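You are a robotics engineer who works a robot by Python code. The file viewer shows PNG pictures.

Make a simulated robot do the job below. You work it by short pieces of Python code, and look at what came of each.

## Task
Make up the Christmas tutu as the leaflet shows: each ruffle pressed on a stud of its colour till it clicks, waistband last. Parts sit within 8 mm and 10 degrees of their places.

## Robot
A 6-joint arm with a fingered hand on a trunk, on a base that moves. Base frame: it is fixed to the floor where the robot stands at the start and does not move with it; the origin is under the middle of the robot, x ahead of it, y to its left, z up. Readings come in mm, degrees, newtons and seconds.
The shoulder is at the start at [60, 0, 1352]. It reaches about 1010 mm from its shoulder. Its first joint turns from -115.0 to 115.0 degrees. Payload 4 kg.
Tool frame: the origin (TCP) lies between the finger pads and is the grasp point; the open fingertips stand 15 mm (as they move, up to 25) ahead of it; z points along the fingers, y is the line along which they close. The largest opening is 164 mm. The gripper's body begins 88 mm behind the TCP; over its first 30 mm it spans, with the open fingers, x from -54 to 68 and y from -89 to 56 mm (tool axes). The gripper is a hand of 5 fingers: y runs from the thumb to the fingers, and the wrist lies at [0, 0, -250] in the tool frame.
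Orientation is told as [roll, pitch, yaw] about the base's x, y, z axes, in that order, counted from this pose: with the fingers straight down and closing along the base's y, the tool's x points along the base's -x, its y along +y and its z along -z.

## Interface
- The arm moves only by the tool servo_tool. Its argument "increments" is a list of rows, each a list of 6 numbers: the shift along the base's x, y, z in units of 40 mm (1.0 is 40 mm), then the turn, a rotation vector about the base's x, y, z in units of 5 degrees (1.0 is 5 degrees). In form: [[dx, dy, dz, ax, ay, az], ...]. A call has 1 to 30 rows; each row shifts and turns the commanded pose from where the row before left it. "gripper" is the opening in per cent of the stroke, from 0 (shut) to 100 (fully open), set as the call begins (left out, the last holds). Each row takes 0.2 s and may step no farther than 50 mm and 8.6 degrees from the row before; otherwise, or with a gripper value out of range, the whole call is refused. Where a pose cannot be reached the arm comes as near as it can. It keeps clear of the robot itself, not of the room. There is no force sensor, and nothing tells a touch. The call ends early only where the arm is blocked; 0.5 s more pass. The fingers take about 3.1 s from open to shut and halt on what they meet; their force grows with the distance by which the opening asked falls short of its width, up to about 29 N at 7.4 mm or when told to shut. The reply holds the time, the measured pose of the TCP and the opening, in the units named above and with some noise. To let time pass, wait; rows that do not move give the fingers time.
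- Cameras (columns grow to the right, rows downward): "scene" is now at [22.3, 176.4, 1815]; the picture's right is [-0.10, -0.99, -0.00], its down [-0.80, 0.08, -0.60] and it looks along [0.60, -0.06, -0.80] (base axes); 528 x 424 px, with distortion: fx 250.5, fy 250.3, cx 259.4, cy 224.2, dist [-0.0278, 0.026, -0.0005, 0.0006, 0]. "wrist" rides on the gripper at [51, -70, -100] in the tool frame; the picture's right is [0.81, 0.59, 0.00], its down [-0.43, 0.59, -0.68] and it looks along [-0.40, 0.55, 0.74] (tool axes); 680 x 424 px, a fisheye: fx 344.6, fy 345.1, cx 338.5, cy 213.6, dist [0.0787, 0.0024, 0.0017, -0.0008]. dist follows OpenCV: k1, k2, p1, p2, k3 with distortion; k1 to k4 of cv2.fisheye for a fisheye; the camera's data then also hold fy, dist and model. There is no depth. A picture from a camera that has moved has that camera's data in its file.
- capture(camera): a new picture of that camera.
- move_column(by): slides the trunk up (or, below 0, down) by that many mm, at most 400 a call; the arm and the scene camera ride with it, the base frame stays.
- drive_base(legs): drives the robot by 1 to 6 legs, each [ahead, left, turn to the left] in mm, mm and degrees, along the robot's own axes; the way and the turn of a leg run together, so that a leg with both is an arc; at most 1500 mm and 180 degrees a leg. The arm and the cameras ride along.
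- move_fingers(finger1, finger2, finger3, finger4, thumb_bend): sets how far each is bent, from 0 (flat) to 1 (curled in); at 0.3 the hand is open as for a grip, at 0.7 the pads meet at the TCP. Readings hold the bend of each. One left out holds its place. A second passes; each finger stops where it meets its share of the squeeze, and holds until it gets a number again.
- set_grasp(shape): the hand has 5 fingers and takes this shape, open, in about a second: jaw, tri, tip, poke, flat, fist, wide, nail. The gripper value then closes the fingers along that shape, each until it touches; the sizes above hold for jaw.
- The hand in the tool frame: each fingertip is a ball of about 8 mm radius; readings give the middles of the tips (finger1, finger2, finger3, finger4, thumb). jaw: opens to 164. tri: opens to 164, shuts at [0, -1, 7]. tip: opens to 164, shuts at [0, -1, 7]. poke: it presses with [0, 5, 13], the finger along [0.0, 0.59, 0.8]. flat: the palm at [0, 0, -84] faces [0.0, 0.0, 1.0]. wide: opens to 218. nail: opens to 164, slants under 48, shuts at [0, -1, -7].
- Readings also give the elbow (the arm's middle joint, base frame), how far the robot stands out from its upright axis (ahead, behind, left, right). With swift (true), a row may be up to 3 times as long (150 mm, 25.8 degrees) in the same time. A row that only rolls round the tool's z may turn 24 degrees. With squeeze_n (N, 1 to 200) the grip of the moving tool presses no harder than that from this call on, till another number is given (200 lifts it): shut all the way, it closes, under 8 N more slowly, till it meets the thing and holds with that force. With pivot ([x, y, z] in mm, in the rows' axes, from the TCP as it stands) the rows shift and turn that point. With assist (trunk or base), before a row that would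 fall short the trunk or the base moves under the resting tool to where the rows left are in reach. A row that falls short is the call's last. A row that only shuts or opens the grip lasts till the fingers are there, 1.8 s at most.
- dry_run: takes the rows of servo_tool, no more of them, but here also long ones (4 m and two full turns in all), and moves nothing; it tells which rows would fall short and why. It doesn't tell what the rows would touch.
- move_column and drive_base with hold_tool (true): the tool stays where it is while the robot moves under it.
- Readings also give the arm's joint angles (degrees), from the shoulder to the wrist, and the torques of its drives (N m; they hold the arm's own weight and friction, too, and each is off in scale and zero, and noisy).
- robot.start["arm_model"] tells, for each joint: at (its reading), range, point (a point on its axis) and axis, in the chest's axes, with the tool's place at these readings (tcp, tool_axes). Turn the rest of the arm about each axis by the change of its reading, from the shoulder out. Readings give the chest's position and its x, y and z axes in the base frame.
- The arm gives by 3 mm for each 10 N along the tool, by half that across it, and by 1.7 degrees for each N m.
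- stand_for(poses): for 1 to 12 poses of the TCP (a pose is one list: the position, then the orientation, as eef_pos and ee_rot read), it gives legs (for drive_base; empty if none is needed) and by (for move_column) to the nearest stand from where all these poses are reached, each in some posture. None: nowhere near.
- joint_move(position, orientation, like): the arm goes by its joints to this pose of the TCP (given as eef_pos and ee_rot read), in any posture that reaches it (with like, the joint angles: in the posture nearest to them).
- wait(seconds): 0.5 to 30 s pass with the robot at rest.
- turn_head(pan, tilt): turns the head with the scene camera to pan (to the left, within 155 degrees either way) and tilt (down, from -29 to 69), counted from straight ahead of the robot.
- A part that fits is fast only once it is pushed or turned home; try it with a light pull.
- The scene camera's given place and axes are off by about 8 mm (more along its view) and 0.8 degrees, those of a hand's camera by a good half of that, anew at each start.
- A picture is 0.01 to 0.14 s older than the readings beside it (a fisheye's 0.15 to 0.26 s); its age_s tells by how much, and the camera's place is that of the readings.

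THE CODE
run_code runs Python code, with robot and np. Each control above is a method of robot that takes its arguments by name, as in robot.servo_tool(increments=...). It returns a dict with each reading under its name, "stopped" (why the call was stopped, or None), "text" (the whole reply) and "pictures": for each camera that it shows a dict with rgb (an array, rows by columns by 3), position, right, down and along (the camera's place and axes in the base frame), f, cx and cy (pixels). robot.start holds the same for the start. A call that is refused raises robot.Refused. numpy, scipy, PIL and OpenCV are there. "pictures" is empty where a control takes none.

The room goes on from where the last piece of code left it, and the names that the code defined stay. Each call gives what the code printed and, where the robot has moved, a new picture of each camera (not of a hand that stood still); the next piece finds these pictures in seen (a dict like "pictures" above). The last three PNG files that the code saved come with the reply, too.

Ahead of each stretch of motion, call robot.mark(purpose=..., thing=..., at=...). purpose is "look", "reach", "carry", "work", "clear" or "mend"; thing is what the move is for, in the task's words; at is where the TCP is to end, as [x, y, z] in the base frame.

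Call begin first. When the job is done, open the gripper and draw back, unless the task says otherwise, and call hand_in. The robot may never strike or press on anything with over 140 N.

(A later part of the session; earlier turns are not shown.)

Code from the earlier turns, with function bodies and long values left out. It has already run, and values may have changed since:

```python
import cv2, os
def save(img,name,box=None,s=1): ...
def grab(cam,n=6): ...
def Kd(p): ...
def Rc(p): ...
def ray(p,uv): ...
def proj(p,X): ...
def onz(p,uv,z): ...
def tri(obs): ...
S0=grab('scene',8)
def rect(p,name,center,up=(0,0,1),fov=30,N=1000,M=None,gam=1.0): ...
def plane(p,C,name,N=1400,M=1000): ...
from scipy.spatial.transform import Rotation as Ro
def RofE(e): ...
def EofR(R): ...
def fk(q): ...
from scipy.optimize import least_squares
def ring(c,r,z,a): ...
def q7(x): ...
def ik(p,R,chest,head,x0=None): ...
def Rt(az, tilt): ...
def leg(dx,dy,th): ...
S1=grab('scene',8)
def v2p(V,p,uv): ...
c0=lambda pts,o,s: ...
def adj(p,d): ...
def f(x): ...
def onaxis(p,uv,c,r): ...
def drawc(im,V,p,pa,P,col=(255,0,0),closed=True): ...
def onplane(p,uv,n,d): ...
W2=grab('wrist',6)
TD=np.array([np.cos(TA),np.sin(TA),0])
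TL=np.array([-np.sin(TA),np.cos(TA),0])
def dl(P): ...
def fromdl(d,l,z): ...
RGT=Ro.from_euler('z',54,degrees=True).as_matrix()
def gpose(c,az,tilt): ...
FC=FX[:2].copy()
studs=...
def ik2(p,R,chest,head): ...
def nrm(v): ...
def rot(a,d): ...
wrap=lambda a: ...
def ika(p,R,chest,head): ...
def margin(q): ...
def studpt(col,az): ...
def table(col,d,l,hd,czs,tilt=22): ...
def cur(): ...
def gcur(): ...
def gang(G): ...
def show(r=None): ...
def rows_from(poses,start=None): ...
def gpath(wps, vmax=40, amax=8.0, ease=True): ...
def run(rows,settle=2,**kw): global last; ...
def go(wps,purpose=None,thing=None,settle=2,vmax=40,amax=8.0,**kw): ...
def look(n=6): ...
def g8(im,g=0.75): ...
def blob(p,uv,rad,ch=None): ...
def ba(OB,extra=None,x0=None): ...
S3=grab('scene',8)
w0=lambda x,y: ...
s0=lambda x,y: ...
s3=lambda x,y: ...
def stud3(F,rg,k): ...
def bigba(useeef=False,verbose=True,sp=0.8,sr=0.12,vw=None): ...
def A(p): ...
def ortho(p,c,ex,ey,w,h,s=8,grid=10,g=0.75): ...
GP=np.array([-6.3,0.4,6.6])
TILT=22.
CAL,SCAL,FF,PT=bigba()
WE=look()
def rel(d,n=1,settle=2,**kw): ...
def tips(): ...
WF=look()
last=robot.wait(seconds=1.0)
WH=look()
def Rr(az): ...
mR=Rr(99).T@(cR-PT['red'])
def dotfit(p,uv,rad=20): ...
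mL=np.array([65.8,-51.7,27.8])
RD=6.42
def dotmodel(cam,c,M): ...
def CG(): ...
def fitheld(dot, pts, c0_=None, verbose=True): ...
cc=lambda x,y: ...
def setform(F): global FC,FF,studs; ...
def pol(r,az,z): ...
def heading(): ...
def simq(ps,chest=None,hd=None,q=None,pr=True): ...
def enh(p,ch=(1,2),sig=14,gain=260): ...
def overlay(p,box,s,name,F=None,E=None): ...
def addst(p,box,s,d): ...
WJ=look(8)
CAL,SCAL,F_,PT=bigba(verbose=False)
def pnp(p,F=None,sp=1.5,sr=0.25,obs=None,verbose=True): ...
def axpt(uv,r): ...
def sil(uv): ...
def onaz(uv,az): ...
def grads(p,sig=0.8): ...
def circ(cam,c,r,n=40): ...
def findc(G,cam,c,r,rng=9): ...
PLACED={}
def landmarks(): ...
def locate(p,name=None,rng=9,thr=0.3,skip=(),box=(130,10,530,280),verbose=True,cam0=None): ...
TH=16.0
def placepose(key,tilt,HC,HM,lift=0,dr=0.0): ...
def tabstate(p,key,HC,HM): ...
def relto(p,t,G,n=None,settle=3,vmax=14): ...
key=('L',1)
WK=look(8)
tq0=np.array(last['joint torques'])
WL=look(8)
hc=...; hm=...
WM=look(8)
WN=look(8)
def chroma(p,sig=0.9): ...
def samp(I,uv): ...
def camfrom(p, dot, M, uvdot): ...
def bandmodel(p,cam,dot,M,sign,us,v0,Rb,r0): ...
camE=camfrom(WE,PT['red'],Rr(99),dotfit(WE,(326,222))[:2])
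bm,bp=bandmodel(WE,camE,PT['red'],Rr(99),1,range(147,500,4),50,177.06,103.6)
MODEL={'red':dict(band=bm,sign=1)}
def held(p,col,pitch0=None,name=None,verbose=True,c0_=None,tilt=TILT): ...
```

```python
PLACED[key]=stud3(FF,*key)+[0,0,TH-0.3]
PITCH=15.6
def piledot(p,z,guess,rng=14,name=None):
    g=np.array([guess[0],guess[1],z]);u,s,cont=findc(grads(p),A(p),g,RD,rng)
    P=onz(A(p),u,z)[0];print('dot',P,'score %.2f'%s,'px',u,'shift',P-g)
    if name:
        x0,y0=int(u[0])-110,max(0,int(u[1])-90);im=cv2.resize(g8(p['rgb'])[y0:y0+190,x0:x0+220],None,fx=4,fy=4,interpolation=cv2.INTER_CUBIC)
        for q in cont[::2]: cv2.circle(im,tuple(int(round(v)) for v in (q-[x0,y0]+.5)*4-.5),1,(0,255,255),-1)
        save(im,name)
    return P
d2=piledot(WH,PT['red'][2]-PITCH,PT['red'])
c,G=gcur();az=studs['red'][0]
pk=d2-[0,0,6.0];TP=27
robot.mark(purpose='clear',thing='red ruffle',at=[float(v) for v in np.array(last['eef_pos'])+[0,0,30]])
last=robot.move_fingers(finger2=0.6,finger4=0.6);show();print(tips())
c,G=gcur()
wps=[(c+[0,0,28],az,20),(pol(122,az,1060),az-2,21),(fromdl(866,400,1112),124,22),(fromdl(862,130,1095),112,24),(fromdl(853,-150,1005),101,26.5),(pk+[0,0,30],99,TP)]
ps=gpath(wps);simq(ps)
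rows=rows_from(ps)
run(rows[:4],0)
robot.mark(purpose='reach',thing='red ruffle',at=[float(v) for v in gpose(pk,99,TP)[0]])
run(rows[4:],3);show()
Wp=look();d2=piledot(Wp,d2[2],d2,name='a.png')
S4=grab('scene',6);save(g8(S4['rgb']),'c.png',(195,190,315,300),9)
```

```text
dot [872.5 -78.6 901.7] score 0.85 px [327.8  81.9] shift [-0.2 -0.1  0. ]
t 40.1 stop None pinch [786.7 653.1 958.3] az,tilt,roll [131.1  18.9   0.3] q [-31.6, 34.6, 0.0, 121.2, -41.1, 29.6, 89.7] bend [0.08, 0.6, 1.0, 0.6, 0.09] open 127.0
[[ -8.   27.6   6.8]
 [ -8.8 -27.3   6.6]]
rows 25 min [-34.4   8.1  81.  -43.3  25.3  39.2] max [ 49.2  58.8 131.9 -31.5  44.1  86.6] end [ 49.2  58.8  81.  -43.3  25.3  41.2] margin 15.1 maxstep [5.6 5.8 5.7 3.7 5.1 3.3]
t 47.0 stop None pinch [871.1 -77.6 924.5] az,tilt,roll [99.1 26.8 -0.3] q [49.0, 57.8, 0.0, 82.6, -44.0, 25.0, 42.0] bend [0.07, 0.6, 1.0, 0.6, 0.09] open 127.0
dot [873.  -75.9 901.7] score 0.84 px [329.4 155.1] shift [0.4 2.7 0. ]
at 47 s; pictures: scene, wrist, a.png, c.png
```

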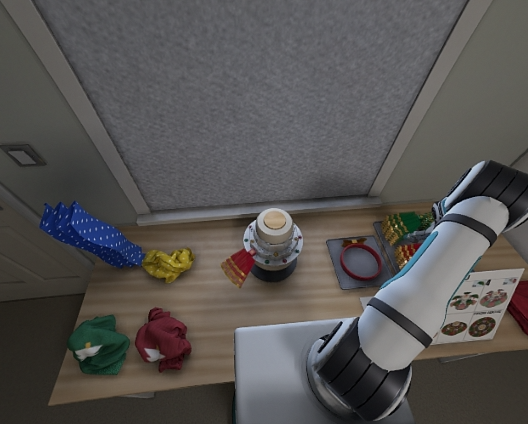

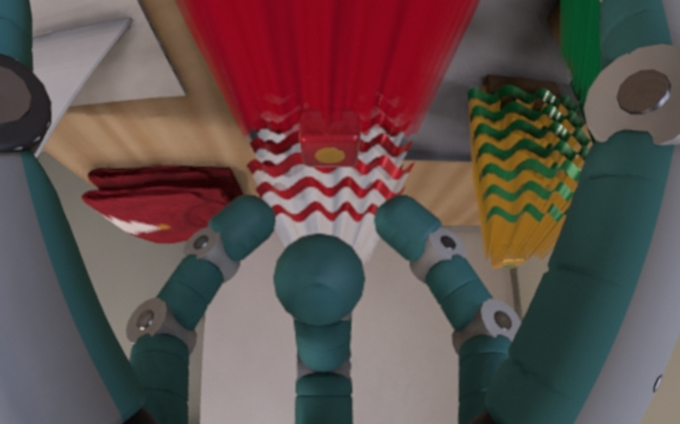

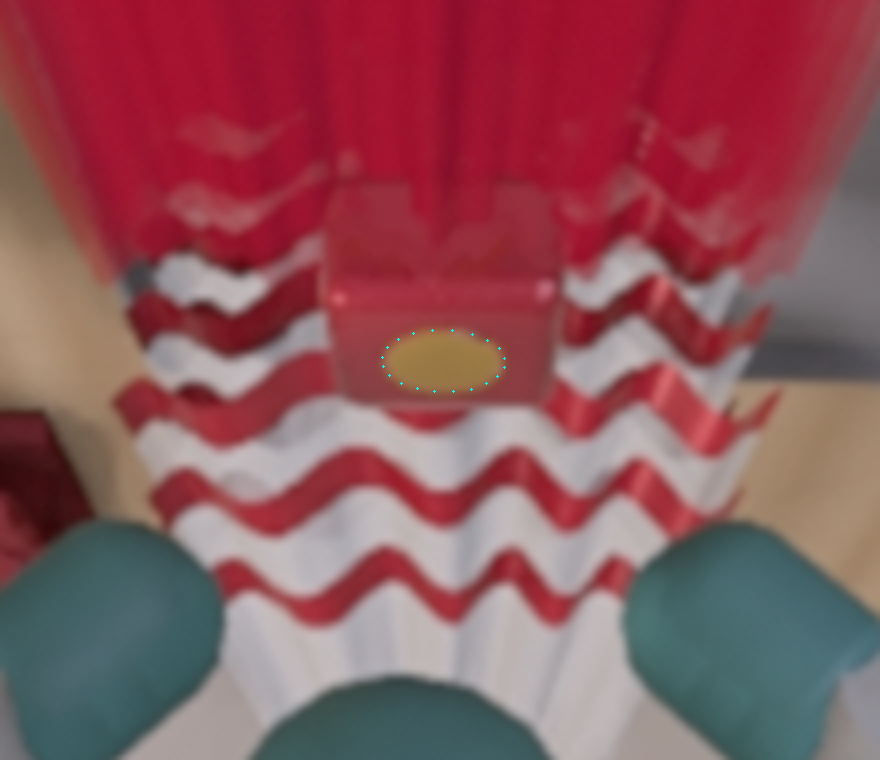

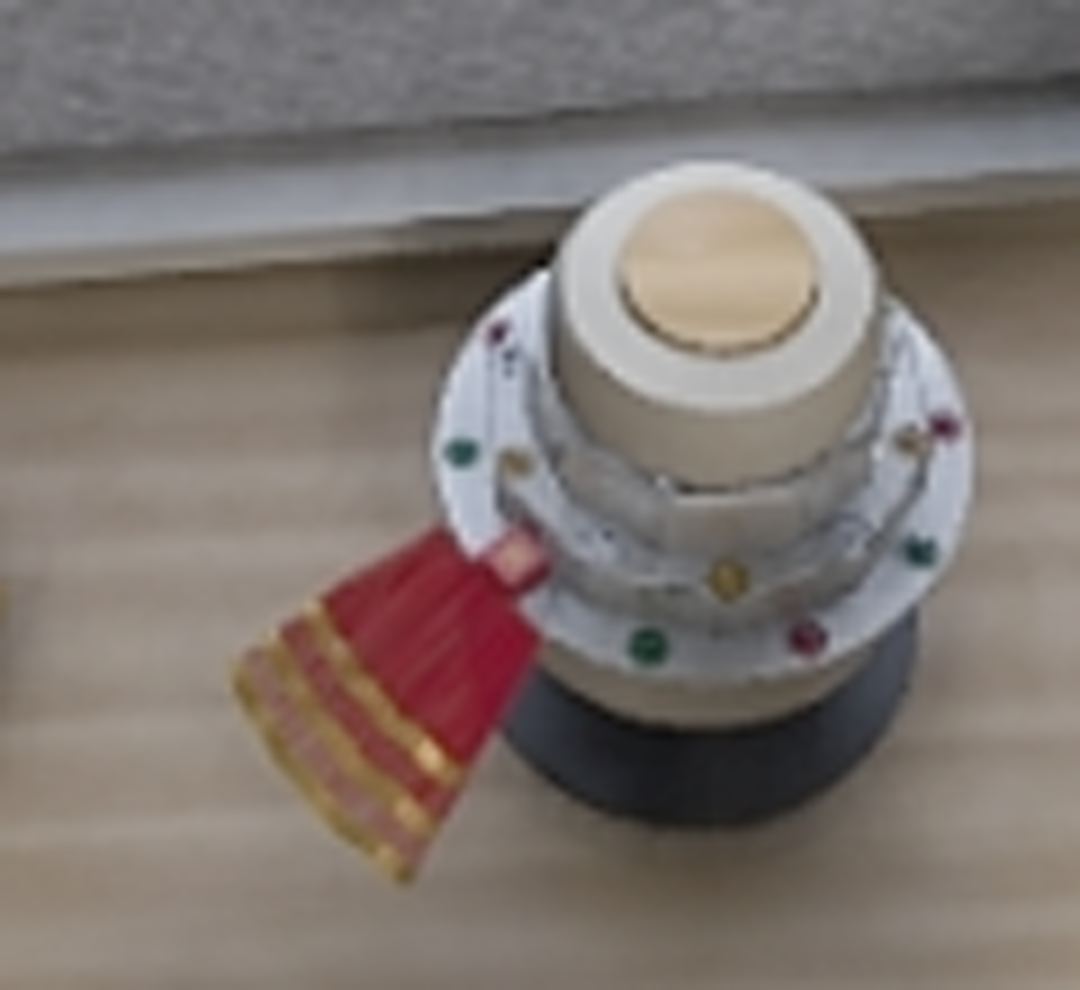

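```python
for nm,ob in [('sill top front',[(S0,s0(551,160)),(S3,s3(668,80)),(W2,np.array([143.5,126.5]))]),
              ('sill bottom front',[(S0,s0(551,198)),(W2,np.array([151,118.5]))]),
              ('blind corner',[(S0,s0(437,107)),(S1,c0([(280,610)],[305,100],6)[0]),(W2,np.array([153.5,181]))]),
              ('frame foot',[(S0,s0(440,125)),(W2,np.array([152.5,170]))])]:
    X_,e=tri([(A(p),u) for p,u in ob]);print(nm,dl(X_),e)
save(g8(W2['rgb'],0.6),'a.png',(100,90,260,260),6)
save(g8(S0['rgb'],0.6),'b.png',(200,110,300,190),10)
save(g8(S4['rgb'],0.6),'c.png',(100,60,460,260),4)
```

```text
sill top front [[1134.   -97.   865.2]] [array([-0.1, -0.2]), array([-0. ,  0.3]), array([-0.5, -0. ])]
sill bottom front [[1136.8  -96.9  834.6]] [array([-0.3, -0.2]), array([ 0.1, -1.4])]
blind corner [[1170.5  -37.   886.2]] [array([-0.3, -0.3]), array([ 0.2, -0.7]), array([ 2.1, -3.4])]
frame foot [[1191.6  -43.4  854.3]] [array([-0.1, -0.2]), array([ 0.3, -1. ])]
at 47 s; pictures: a.png, b.png, c.png
```

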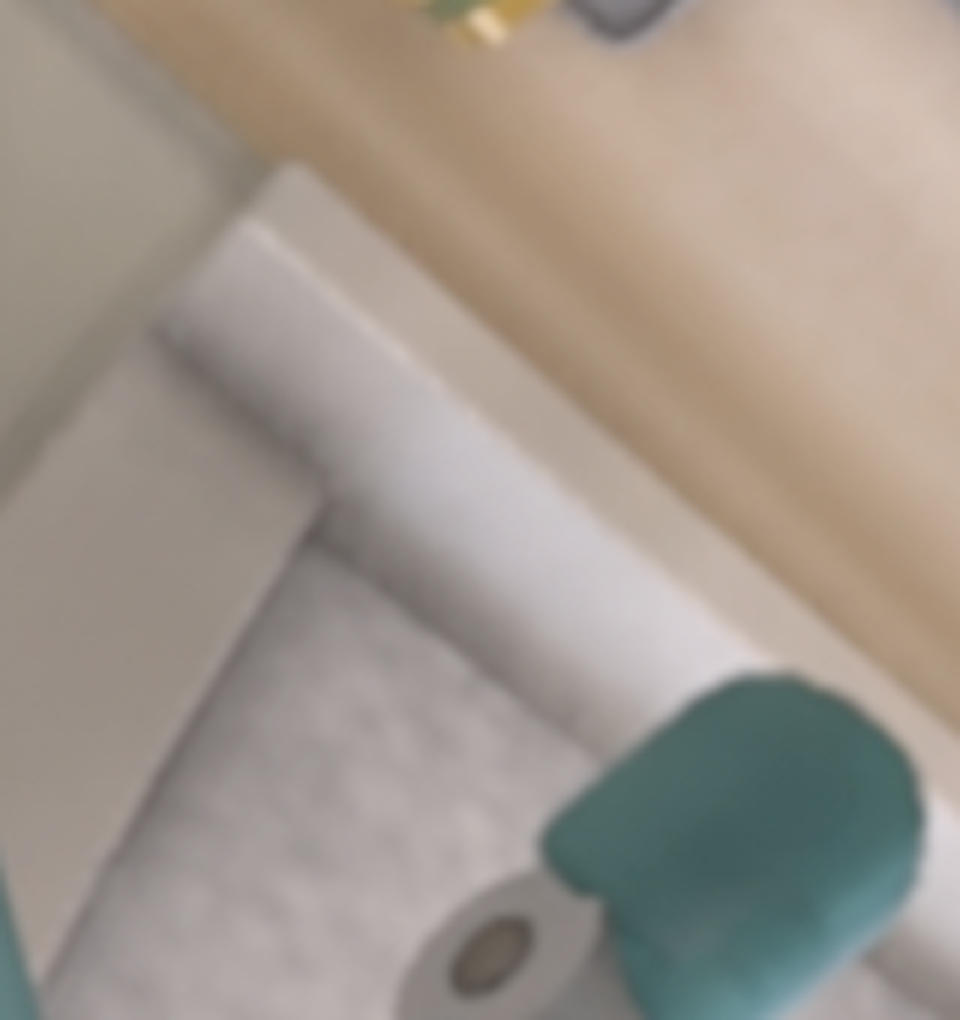

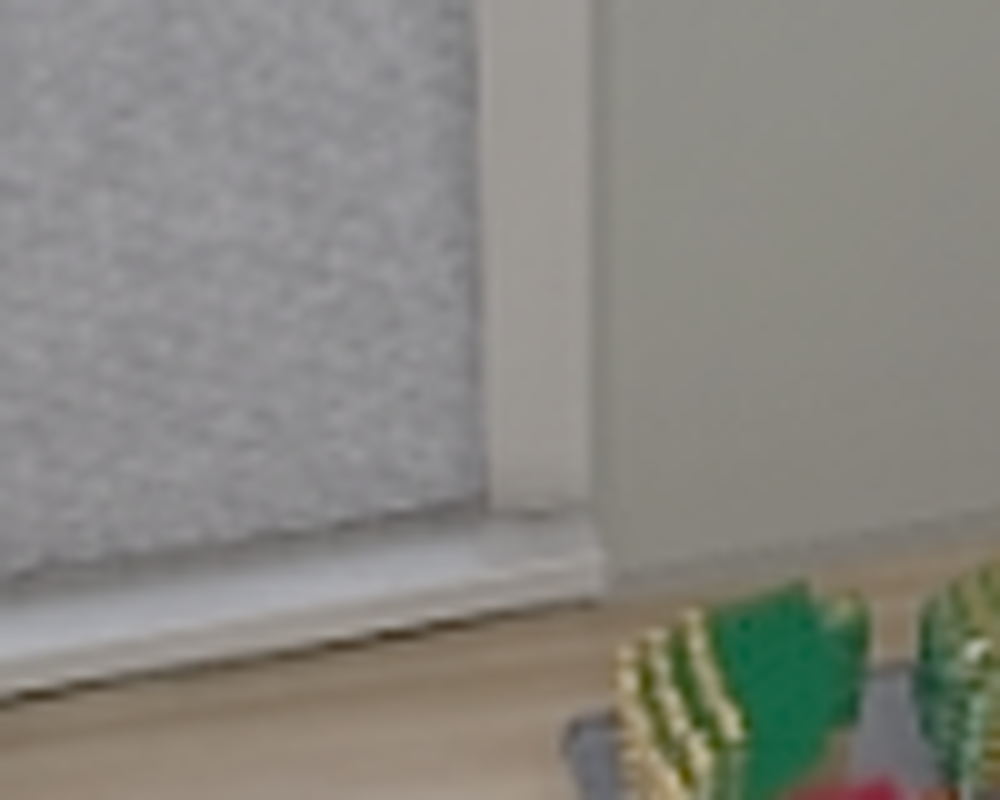

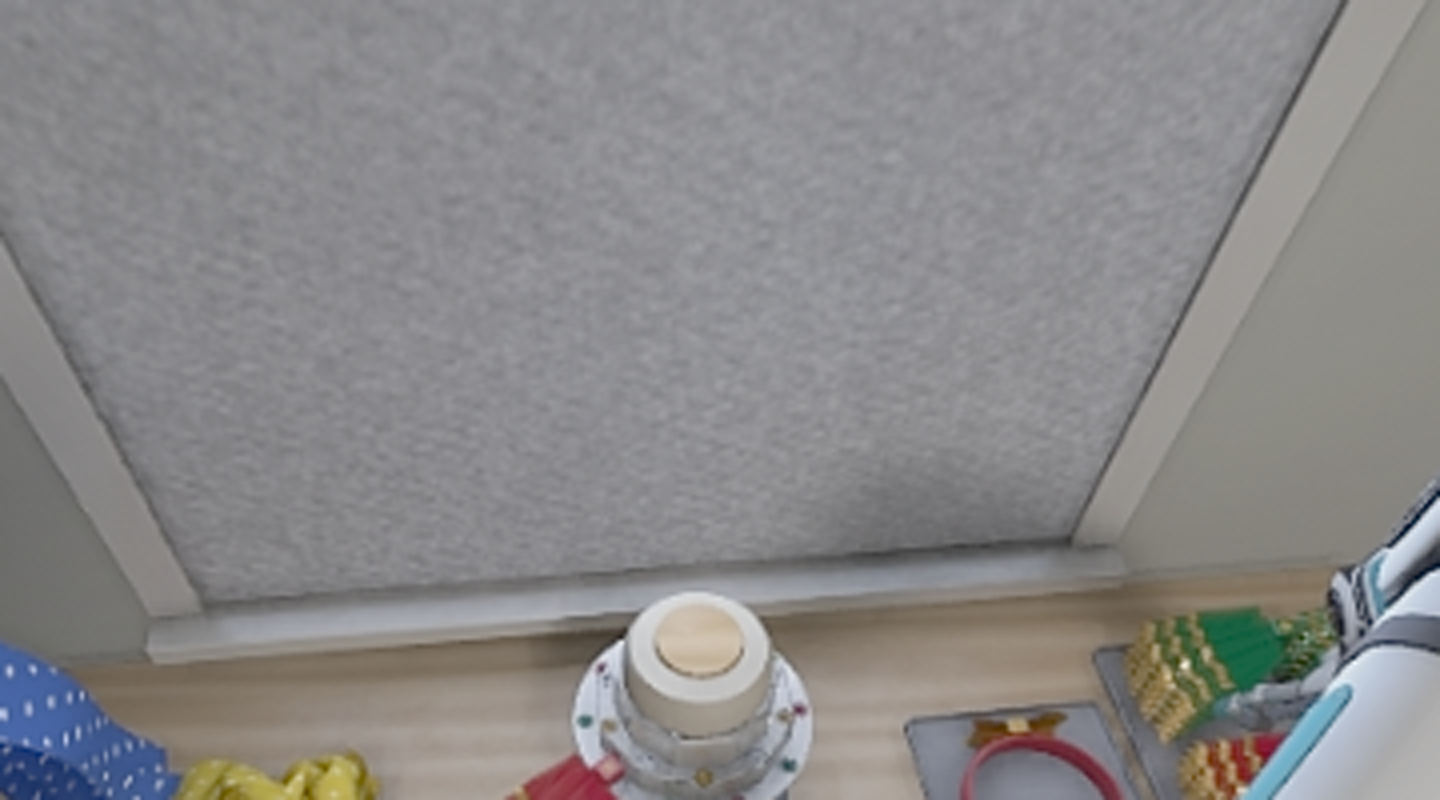

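```python
print('blind foot',dl(onz(A(S4),c0([(205,606),(600,577),(1070,540)],[100,60],4),865)),'frame foot',dl(onz(A(S4),c0([(170,617),(1095,545)],[100,60],4),865)),'sill front',dl(onz(A(S4),c0([(152,650),(1122,574)],[100,60],4),865)))
print('blind W2',dl(onz(A(W2),c0([(320,537),(600,750)],[100,90],6),865)),dl(onz(A(W2),c0([(155,325),(328,500),(250,220)],[100,90],6),865)))
def pilelocate(p,dot,rng=14,name=None):
    cam=A(p);cam['position']=cam['position']+0.5*(p['tcp']+p['R']@[51,-70,-100]-p['position'])
    u,s,cont=findc(grads(p),cam,dot,RD,rng)
    v=ray(cam,u)[0];d=dot-cam['position'];sh=d-v*(d@v);cam['position']=cam['position']+sh
    Rg=Rc(cam)@Rc(CG()).T;p['Rg'],p['tg']=Rg,cam['position']-Rg@CG()['position'];p['cam']=cam
    print('pile dot score %.2f'%s,'px',u,'shift',sh)
    return s,sh
def pick(p,dot,paz,tilt,col,depth=6.0):
    s,sh=pilelocate(p,dot);assert s>0.6 and np.linalg.norm(sh)<5
    G=Rt(paz,tilt);t=dot-[0,0,depth]-G@GP
    robot.mark(purpose='reach',thing=f'{col} ruffle',at=[float(v) for v in t])
    relto(p,t,G,n=3,settle=2)
def pinch():
    global last
    last=robot.move_fingers(finger2=0.72,finger4=0.72);print('pinch',tips().round(1).tolist(),last['bend'])
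dot=(np.array([872.6,-78.4,901.7]))
pick(Wp,dot,99,TP,'red');show()
Wq=look(4);hc,hm=held(Wq,'red',c0_=[-8.5,0.4,1.3])
```

```text
blind foot [[1175.6  977.4  865. ]
 [1180.6  523.6  865. ]
 [1191.8  -48.   865. ]] frame foot [[1162.6 1014.5  865. ]
 [1181.3  -75.6  865. ]] sill front [[1116.4 1025.7  865. ]
 [1133.4  -90.9  865. ]]
blind W2 [[1197.1  -34.   865. ]
 [1192.6   57.5  865. ]] [[1179.1  -98.7  865. ]
 [1185.6  -39.5  865. ]
 [1135.9  -98.8  865. ]]
pile dot score 0.84 px [329.4 155.2] shift [-0.3 -0.8  1.4]
t 48.1 stop None pinch [872.2 -76.9 895.2] az,tilt,roll [98.6 26.9  0.1] q [49.0, 61.6, 0.0, 80.6, -46.9, 23.6, 45.9] bend [0.07, 0.6, 1.0, 0.6, 0.09] open 127.0
held dot [-8.8  0.1 -0.2] roll,pitch,yaw [-0.2  4.5 -0.9] {'dot': 26, 'band': 66, 'rms': 1.0, 'sc': 0.45} px [324.5 227.2]
at 48 s; pictures: scene, wrist
```

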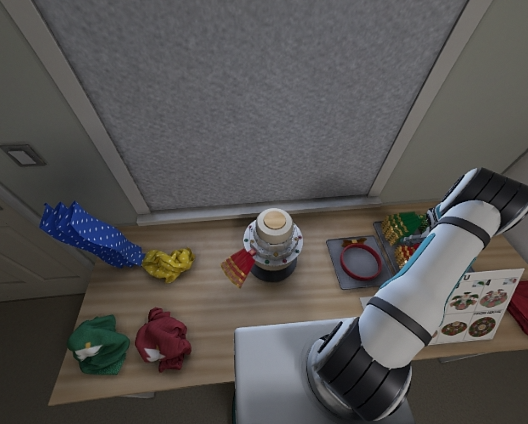

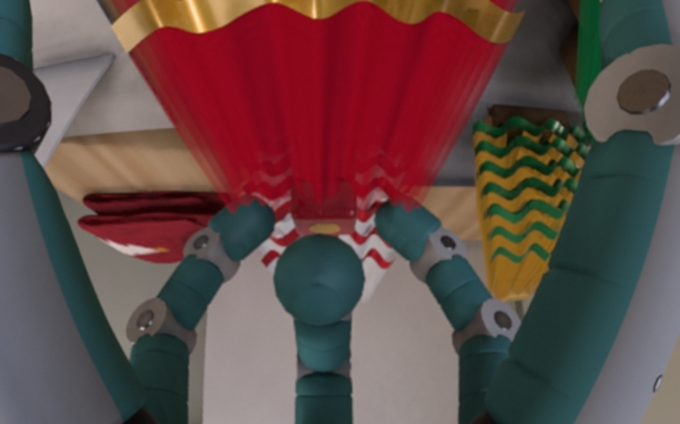

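```python
from scipy.spatial import cKDTree
def fanpts(L=115,hw0=30,hw1=64,slope=0.42):
    P=[[x,y,z] for x in(-11,0,11) for y in(-11,0,11) for z in(0.5,8,16)]
    for x in np.arange(13.5,L+1,8):
        hw=hw0+(hw1-hw0)*(x-13.5)/(L-13.5)
        for y in np.linspace(-hw,hw,11): P.append([x-y*y/(2*(x+104)),y,3+slope*(x-13.5)])
    return np.array(P,float)
FAN={'red':fanpts(),'green':fanpts(),'white':fanpts(92,24,52,0.45),'gold':fanpts(92,24,52,0.45)}
PILE={k:dict(dot=PT[k].copy(),n=5,az=99.) for k in FAN};PILE['red']['n']=4
for k in ('white','green','gold'): PILE[k]['dot'][2]=PT['red'][2]
def keycol(key): return [['green','red'],['gold','white']]['LU'.index(key[0])][key[1]%2]
def keyaz(key): return (FF[4]+36*key[1]+(18 if key[0]=='U' else 0))%360
def topdot(col): P=PILE[col];return P['dot']-[0,0,PITCH*(5-P['n'])]
def seg(a,b,r0,r1,n): return [[*(np.array(a)+(np.array(b)-np.array(a))*t),r0+(r1-r0)*t] for t in np.linspace(0,1,n)]
def handS(closed):
    S=[]
    def fing(a,pts):
        u=np.array([np.cos(np.radians(a)),np.sin(np.radians(a)),0]);P=[u*r+[0,0,z] for r,z in pts]
        for i,(r0,r1) in enumerate([(10,10),(10,9),(9,8)]): S.extend(seg(P[i],P[i+1],r0,r1,5))
    for a in(108,-108): fing(a,[(45,-100),(45,-40.5),(32,-9),(18.5,11)] if closed else [(45,-100),(58,-42),(42,-13),(28.7,7)])
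    fing(180,[(45,-100),(34,-41),(1,-32),(-21,-46)])
    fing(36,[(45,-100),(84,-56),(104,-31),(116,-10)]);fing(-36,[(45,-100),(88,-60),(110,-36),(125,-17)])
    for a in range(0,360,36): S.append([42*np.cos(np.radians(a)),42*np.sin(np.radians(a)),-110,16])
    S+=seg([0,0,-150],[0,0,-250],42,45,5);S.append([86,0,-100,18])
    return np.array(S)
def cyl(P,r,top):
    a=np.hypot(P[:,0]-FC[0],P[:,1]-FC[1])-r;b=P[:,2]-top
    return np.where((a<0)&(b<0),np.maximum(a,b),np.hypot(np.maximum(a,0),np.maximum(b,0)))
def deca(P,ap,top,a0):
    a=np.radians(a0+36*np.arange(10));d=((P[:,:2]-FC)@np.array([np.cos(a),np.sin(a)])).max(1)-ap;b=P[:,2]-top
    return np.where((d<0)&(b<0),np.maximum(d,b),np.hypot(np.maximum(d,0),np.maximum(b,0)))
LEAF=np.array([fromdl(546+(698-546)*t,l,786+(1049-786)*t) for t in np.linspace(0,1,30) for l in np.linspace(-305,120,45)])
def clear(ps,col=None,Hc=None,Hm=None,skipplaced=(),pr=True,sub=2):
    obs={'leaflet':LEAF}
    pl=[PLACED[k]+FAN[keycol(k)]@Rr(keyaz(k)).T for k in PLACED if k not in skipplaced]
    if pl: obs['placed']=np.vstack(pl)
    pp=[P['dot']-[0,0,PITCH*(4-i)]+FAN[k]@Rr(P['az']).T for k,P in PILE.items() for i in range(P['n'])]
    if pp: obs['piles']=np.vstack(pp)
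    T={k:cKDTree(v) for k,v in obs.items()};S=handS(col is not None);out={}
    full=[];p0,R0_=cur()
    for p,R in ps:
        for t in np.arange(1,sub+1)/sub: full.append((p0+(p-p0)*t,Ro.from_rotvec(Ro.from_matrix(R@R0_.T).as_rotvec()*t).as_matrix()@R0_))
        p0,R0_=p,R
    for i,(p,R) in enumerate(full):
        G=R@RGT.T;parts={'hand':(p+S[:,:3]@G.T,S[:,3])}
        if col: parts['ruffle']=(p+(Hc+FAN[col]@Hm.T)@G.T,0)
        for nm,(P,r) in parts.items():
            d={k:(t.query(P)[0]-r).min() for k,t in T.items()}
            d['form']=(np.minimum.reduce([cyl(P,63.5,1056),cyl(P,39,1062),deca(P,72.6,1012,FF[4]+18),deca(P,90.7,972,FF[4]),cyl(P,114,941.5)])-r).min()
            d['blind']=(1181-P@TD-r).min()
            for k,v in d.items(): out.setdefault(nm+'/'+k,[]).append(v)
    if pr: print('clear:',' '.join(f'{k} {min(v):.0f}@{(np.argmin(v)+1)/sub:.1f}' for k,v in out.items() if min(v)<40),'of',len(ps))
    return {k:np.array(v) for k,v in out.items()}
HC0=np.array([-6.2,0.4,3.0]);HM0=Rt(0,21).T@Rr(0)
def hoverwp(key,tilt,lift,dr):
    S=stud3(FF,*key);return (pol(np.hypot(*(S[:2]-FC))+dr-0.5,keyaz(key),S[2]+TH+lift-3.5),keyaz(key),tilt)
key=('L',9);az=keyaz(key);print(az)
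c,G=gcur()
wps=[(c+[0,0,35],99,27),(fromdl(862,-120,1030),97,26),(fromdl(915,130,1125),85,23),(fromdl(965,400,1128),70,21),(pol(116,az,1060),az,21),hoverwp(key,21,17,4)]
ps=gpath(wps);simq(ps);PILE['red']['n']=3;_=clear(ps,'red',HC0,HM0)
print(_['ruffle/form'][-20:],_['hand/form'][-20:])
```

```text
60.9365055977384
rows 26 min [-21.4  23.7  73.4 -45.2  24.5  40.5] max [ 48.9  59.5 106.8 -11.1  76.  118.5] end [-21.   56.9  74.3 -11.7  67.4 118.5] margin 5.0 maxstep [4.2 5.3 5.4 3.1 3.6 4.7]
clear: hand/piles 8@0.5 hand/form 7@26.0 ruffle/piles 6@0.5 ruffle/form 7@26.0 of 26
[25.  25.4 25.6 26.1 31.8 37.  41.9 46.9 41.  36.7 32.6 29.6 31.6 42.2 34.6 27.7 24.9 10.1  8.3  6.8] [40.5 40.9 41.1 42.8 47.9 53.4 50.3 47.2 41.4 38.8 34.  33.6 35.2 44.4 42.4 34.  28.6 13.3  9.2  7.3]
at 48 s; pictures: none, as the robot has not moved
```

```python
def carry(ps,col,key,tilt):
    robot.mark(purpose='carry',thing=f'{col} ruffle',at=[float(v) for v in gpose(*hoverwp(key,tilt,0,0))[0]])
    run(ROWS,3)
def inspect(key,col,name='a.png',c0_=None,n=6):
    p=look(n);locate(p,None);hc,hm=held(p,col,c0_=c0_);b,m,M=tabstate(p,key,hc,hm);p['hc'],p['hm'],p['b'],p['m'],p['M']=hc,hm,b,m,M
    if name:
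        box=(110,0,550,290);s_=3;im=cv2.resize(g8(p['rgb'],0.65)[box[1]:box[3],box[0]:box[2]],None,fx=s_,fy=s_,interpolation=cv2.INTER_CUBIC);LM=landmarks()
        for q in [x for k,c,u,s,_ in p['ob'] for x in circ(p['cam'],c,LM[k][1],16)[0]]+list(p['hp'][::2]):
            cv2.circle(im,tuple(int(round(v)) for v in (q-box[:2]+.5)*s_-.5),1,(0,255,255),-1)
        save(im,name)
    return p
ROWS=rows_from(ps)
pinch()
carry(ps,'red',key,21);show()
Ph=inspect(key,'red')
S4=grab('scene',6);save(g8(S4['rgb']),'c.png',(195,120,375,300),6)
```

```text
pinch [[-5.1, 16.9, 11.5], [-5.4, -17.5, 11.3]] [0.07, 0.63, 1.0, 0.63, 0.09]
t 56.1 stop None pinch [910.8 669.6 972.2] az,tilt,roll [61.1 21.1  0.1] q [-20.9, 56.2, 0.0, 75.0, -12.0, 67.1, 118.5] bend [0.07, 0.62, 1.0, 0.65, 0.1] open 127.0
loc [-0.71, -2.17, -3.11, -0.09, -0.42, 0.51] L0:0.87[-0.1, 0.1] L1:0.84[0.2, -0.1] L7:0.89[0.1, -0.5] L8:0.87[0.0, 0.3] L9:0.76[-0.1, -0.0]
held dot [-11.1   2.8   5.8] roll,pitch,yaw [-16.8  -1.2  -6.5] {'dot': 22, 'band': 28, 'rms': 1.52, 'sc': 0.57} px [331.8 220.8]
tab underside: out 3.3 side 8.2 up 15.9 | middle out 3.3 side 5.9 | roll,pitch,yaw [-17.2  -0.4  -5.9]
at 56 s; pictures: scene, wrist, a.png, c.png
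```

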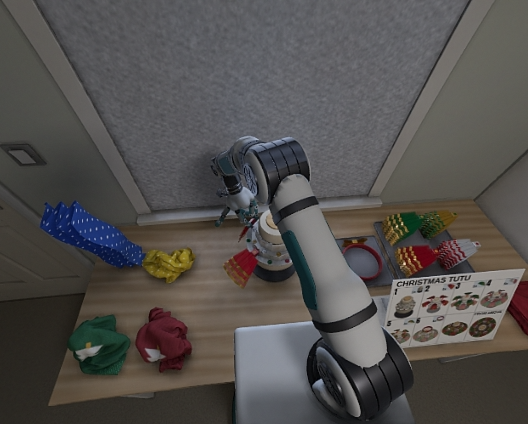

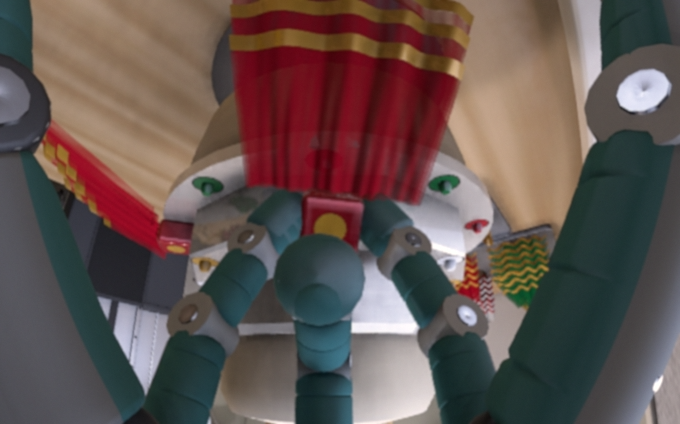

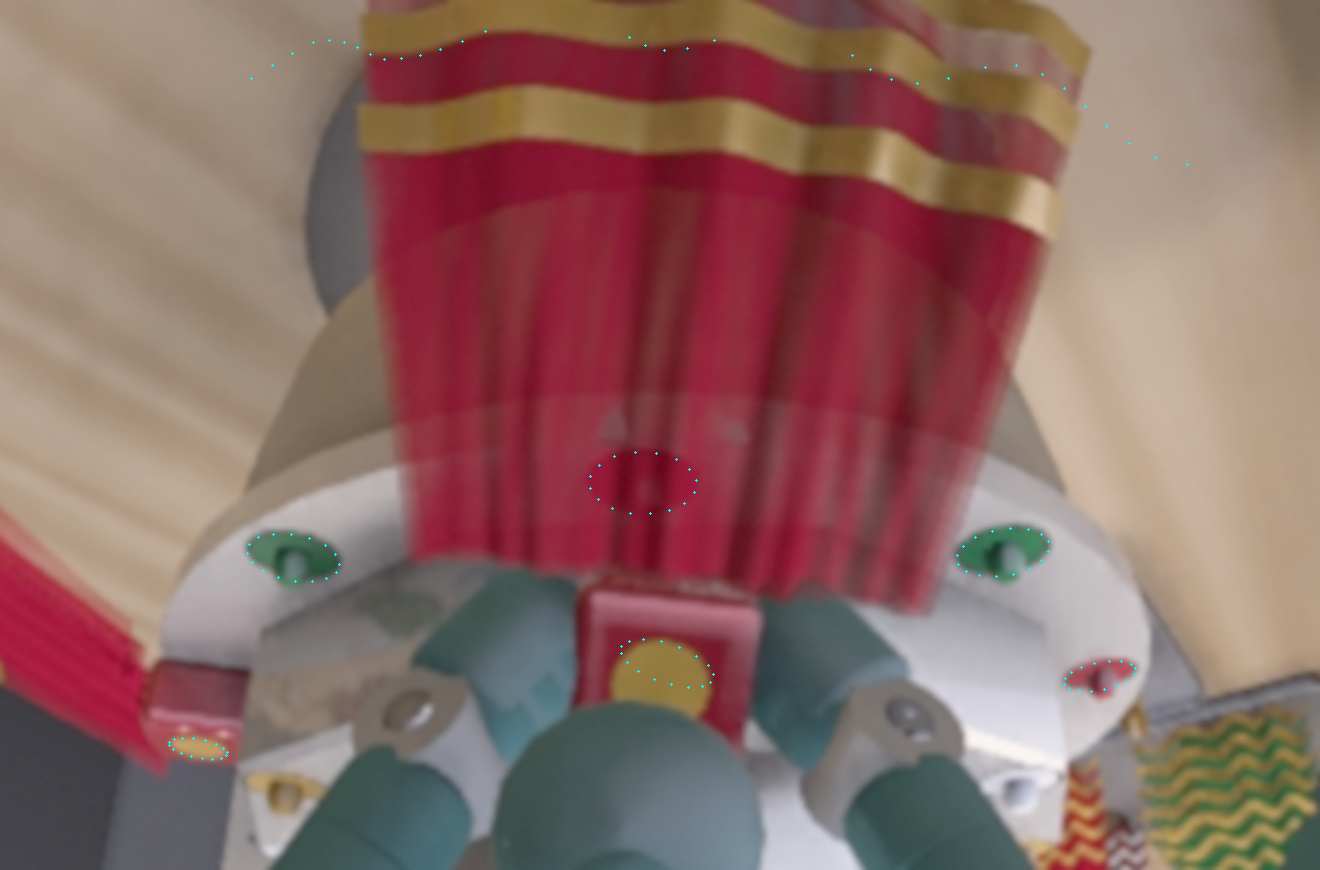

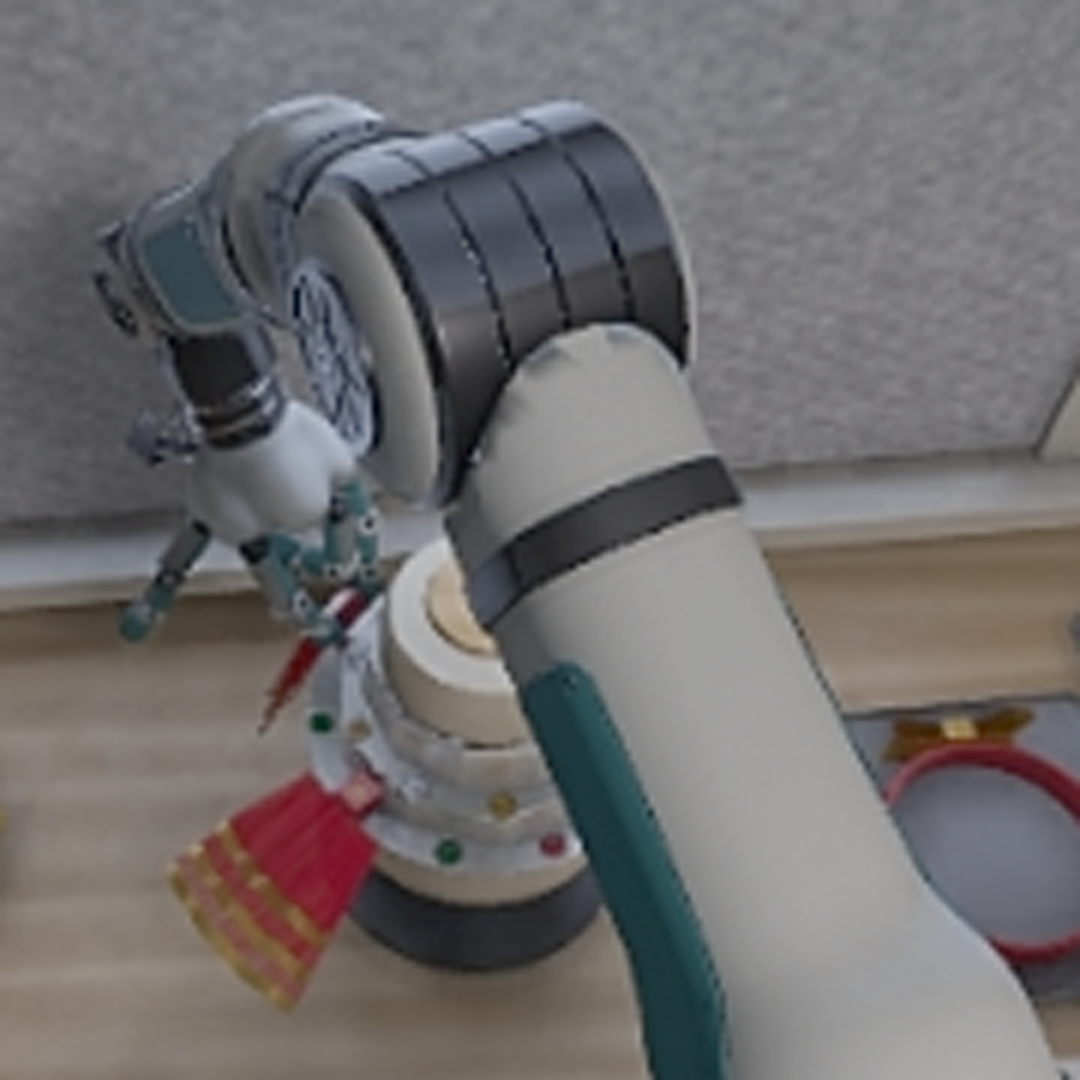

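```python
print(last['text'])
cam=CG();M0=Rt(0,22).T@Rr(0)
b2R=np.array([84.2,54.1,37.2])
pts=[(mL,c0([(360,150)],[110,0],3)[0]),(mR,c0([(1050,240)],[110,0],3)[0]),(np.zeros(3),c0([(660,685)],[110,0],3)[0]),(np.array([13.5,-31.5,3]),c0([(412,560)],[110,0],3)[0]),(np.array([13.5,31.5,3]),c0([(932,612)],[110,0],3)[0]),(b2R,c0([(1068,150)],[110,0],3)[0])]
def f(x):
    M=M0@Ro.from_rotvec(np.radians(x[3:])).as_matrix()
    return np.r_[np.concatenate([proj(cam,x[:3]+M@m)[0]-uv for m,uv in pts]),(x[:3]-[0,0,5])/4]
s=least_squares(f,[0,0,5,0,-50,0]);print(s.x,s.fun)
M=M0@Ro.from_rotvec(np.radians(s.x[3:])).as_matrix();print(M)
tabstate(Ph,key,s.x[:3],M)
P=Ph['tg']+(s.x[:3]+FAN['red']@M.T)@Ph['Rg'].T
print('fan to rim',cyl(P,114,941.5).min(), 'lowest',P[:,2].min(),np.hypot(*(P[P[:,2].argmin()][:2]-FC)))
print(tips())
S5=S4
save(np.hstack([cv2.resize(g8(S_['rgb'])[195:300,215:320],None,fx=7,fy=7,interpolation=cv2.INTER_CUBIC) for S_ in (S3,S5)]),'a.png')
save(g8(S5['rgb']),'b.png',(370,195,500,290),9)
```

```text
time: 56.1
eef_pos: [914.4, 677.0, 976.1]
ee_rot: [17.4, -12.1, -174.8]
opening: 127.0
shape: fingers
bend: [0.07, 0.62, 1.0, 0.65, 0.1]
fingertips: [[110.7, -36.0, -9.8], [8.0, 18.9, 11.1], [12.6, -17.2, -47.6], [-14.7, -0.9, 10.7], [-0.2, -125.2, -17.3]]
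joint angles: [-20.9, 56.2, 0.0, 75.0, -12.0, 67.1, 118.5]
joint torques: [-1.58, -24.02, -0.84, -8.1, 0.06, 0.09, 0.21]
elbow: [669.2, 592.3, 1449.8]
joints allow a turn about the tool's z of: [50.0, -290.0]
trunk travel left (down, up): [-812.0, 178.0]
robot x, y, heading: [332.1, 430.3, 8.1]
stands out: [733.0, 350.0, 310.0, 308.0]
chest position: [335.2, 433.8, 1283.7]
chest axes: [[0.9898, 0.1424, -0.0021], [-0.1424, 0.9898, -0.0017], [0.0019, 0.002, 1.0]]
head pan, tilt: [-5.8, 53.1]
[ -5.1   2.4  -5.6  -2.  -51.9   6.6] [-1.9  1.1  1.5  2.7  0.7  2.5  1.6 -3.3 -1.8 -1.3 -0.2 -1.9 -1.3  0.6 -2.6]
[[ 0.9 -0.1 -0.5]
 [ 0.1  1.  -0. ]
 [ 0.5 -0.   0.9]]
tab underside: out 0.5 side 2.7 up 29.6 | middle out 6.8 side 2.9 | roll,pitch,yaw [ -2.1 -51.1   7.2]
fan to rim 16.15092084103357 lowest 868.7879447967762 152.6231556081256
[[-10.6  17.6  11.1]
 [ -7.9 -12.4  10.7]]
at 56 s; pictures: a.png, b.png
```

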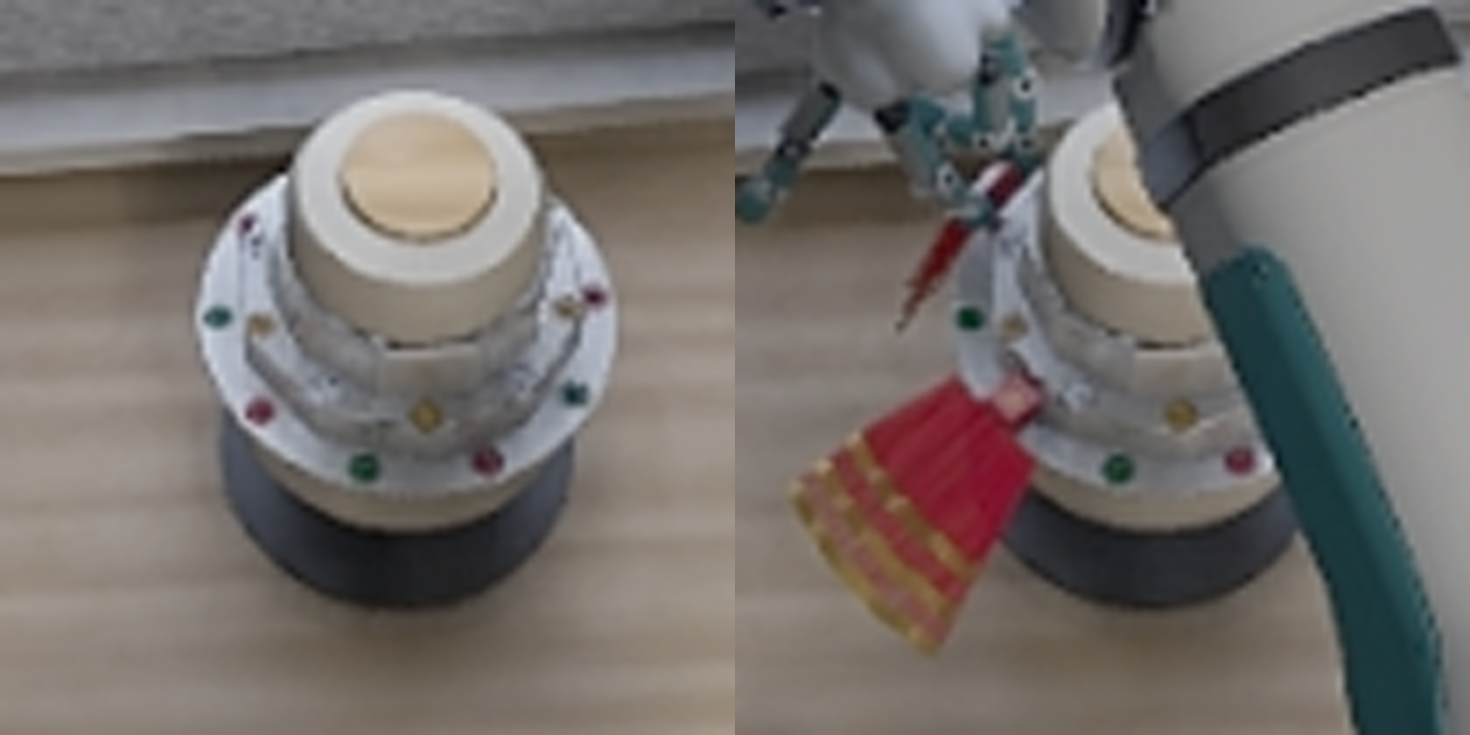

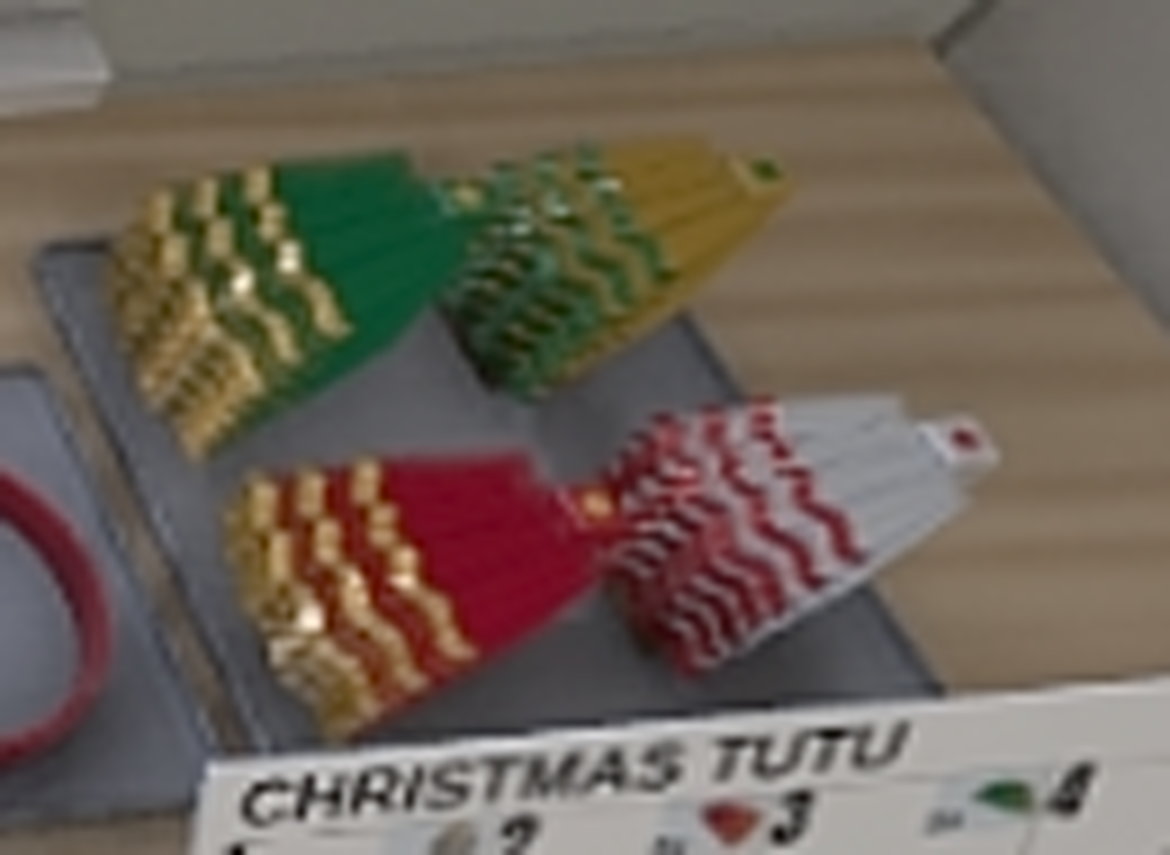

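```python
def shiftof(a,b,box):
    x0,y0,x1,y1=box;T=a['rgb'][y0:y1,x0:x1].astype(np.float32);I=b['rgb'][y0-6:y1+6,x0-6:x1+6].astype(np.float32)
    T=cv2.resize(T,None,fx=8,fy=8,interpolation=cv2.INTER_CUBIC);I=cv2.resize(I,None,fx=8,fy=8,interpolation=cv2.INTER_CUBIC)
    R=cv2.matchTemplate(I,T,cv2.TM_CCOEFF_NORMED);_,m,_,l=cv2.minMaxLoc(R);return np.round(np.array(l)/8-6,2).tolist(),round(m,2)
for nm,box in [('yellow',(140,245,198,285)),('red cloth',(135,308,195,365)),('band',(338,238,385,285)),('form',(261,255,288,268)),('cap',(257,209,272,232))]:
    print(nm,shiftof(S3,S5,box))
def formfit(p):
    cam=A(p);cam['position']=cam['position']+0.5*(p['tcp']+p['R']@[51,-70,-100]-p['position'])
    def f(x):
        R=rot([0,0,1],x[2]);c_=adj(cam,x[3:9])
        return np.r_[x[3:6]/1.0,x[6:9]/0.15,np.concatenate([(proj(c_,R@(c-[*FC,0])+[*FC,0]+[x[0],x[1],0])[0]-u)/0.35 for k,c,u,s,_ in p['ob'] if s>0.5])]
    s=least_squares(f,np.zeros(9),loss='soft_l1');print('form moved',s.x[:3],'dl',dl([*s.x[:2],0])[0][:2],'cam',s.x[3:],'res',np.abs(s.fun[6:]).max());return s.x
formfit(Ph);formfit(WK);formfit(WN)
```

```text
yellow ([0.38, -0.12], 0.98)
red cloth ([0.5, 0.0], 0.99)
band ([0.62, 0.12], 0.5)
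form ([2.62, 0.12], 0.73)
cap ([2.12, 0.0], 0.64)
form moved [ 0.2 -4.5  0.7] dl [-0.4 -4.5] cam [-0.  -0.9  0.3 -0.   0.1  0.2] res 1.974451519338264
form moved [-0.6  1.6  0. ] dl [-0.3  1.7] cam [ 0.   0.3 -0.2 -0.   0.1  0.2] res 1.0236071987195927
form moved [-0.9  1.1 -0. ] dl [-0.7  1.3] cam [-0.  -0.2  0.1 -0.   0.   0. ] res 0.36813329937591077
at 56 s; pictures: none, as the robot has not moved
```

```python
print(PT['prop'],PT['prop2'])
ZT=785.
print('yellow',dl(onz(A(S5),[(194,252),(193,266),(165,282),(170,250)],ZT+10)))
print('red cloth',dl(onz(A(S5),[(192,345),(160,309),(182,322)],ZT+15)))
x=formfit(Ph)
def moveform(dx,dy,da):
    global PLACED
    F=FF.copy();F[0]+=dx;F[1]+=dy;F[4]+=da;setform(F)
    for k in PLACED: PLACED[k]=stud3(FF,*k)+[0,0,TH-0.3]
moveform(0.7,-5.5,0.5);print(dl([*FC,0]))
HCm,HMm=s.x[:3],M
def top(p,c,w,h,z,s=2.5,name='a.png'):
    save(ortho(p,fromdl(c[0],c[1],z),-TL,-TD,w,h,s,50),name)
top(S5,(900,750),500,500,ZT)
```

```text
[ 764.5 -192.5  784.6] [699.4 221.7 786. ]
yellow [[ 983.6  785.   795. ]
 [ 915.4  784.9  795. ]
 [ 852.2  893.6  795. ]
 [1002.5  891.1  795. ]]
red cloth [[604.6 767.8 800. ]
 [741.2 896.6 800. ]
 [686.2 809.5 800. ]]
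form moved [ 0.2 -4.5  0.7] dl [-0.4 -4.5] cam [-0.  -0.9  0.3 -0.   0.1  0.2] res 1.974451519338264
[[930.5 443.8   0. ]]
at 56 s; pictures: a.png
```

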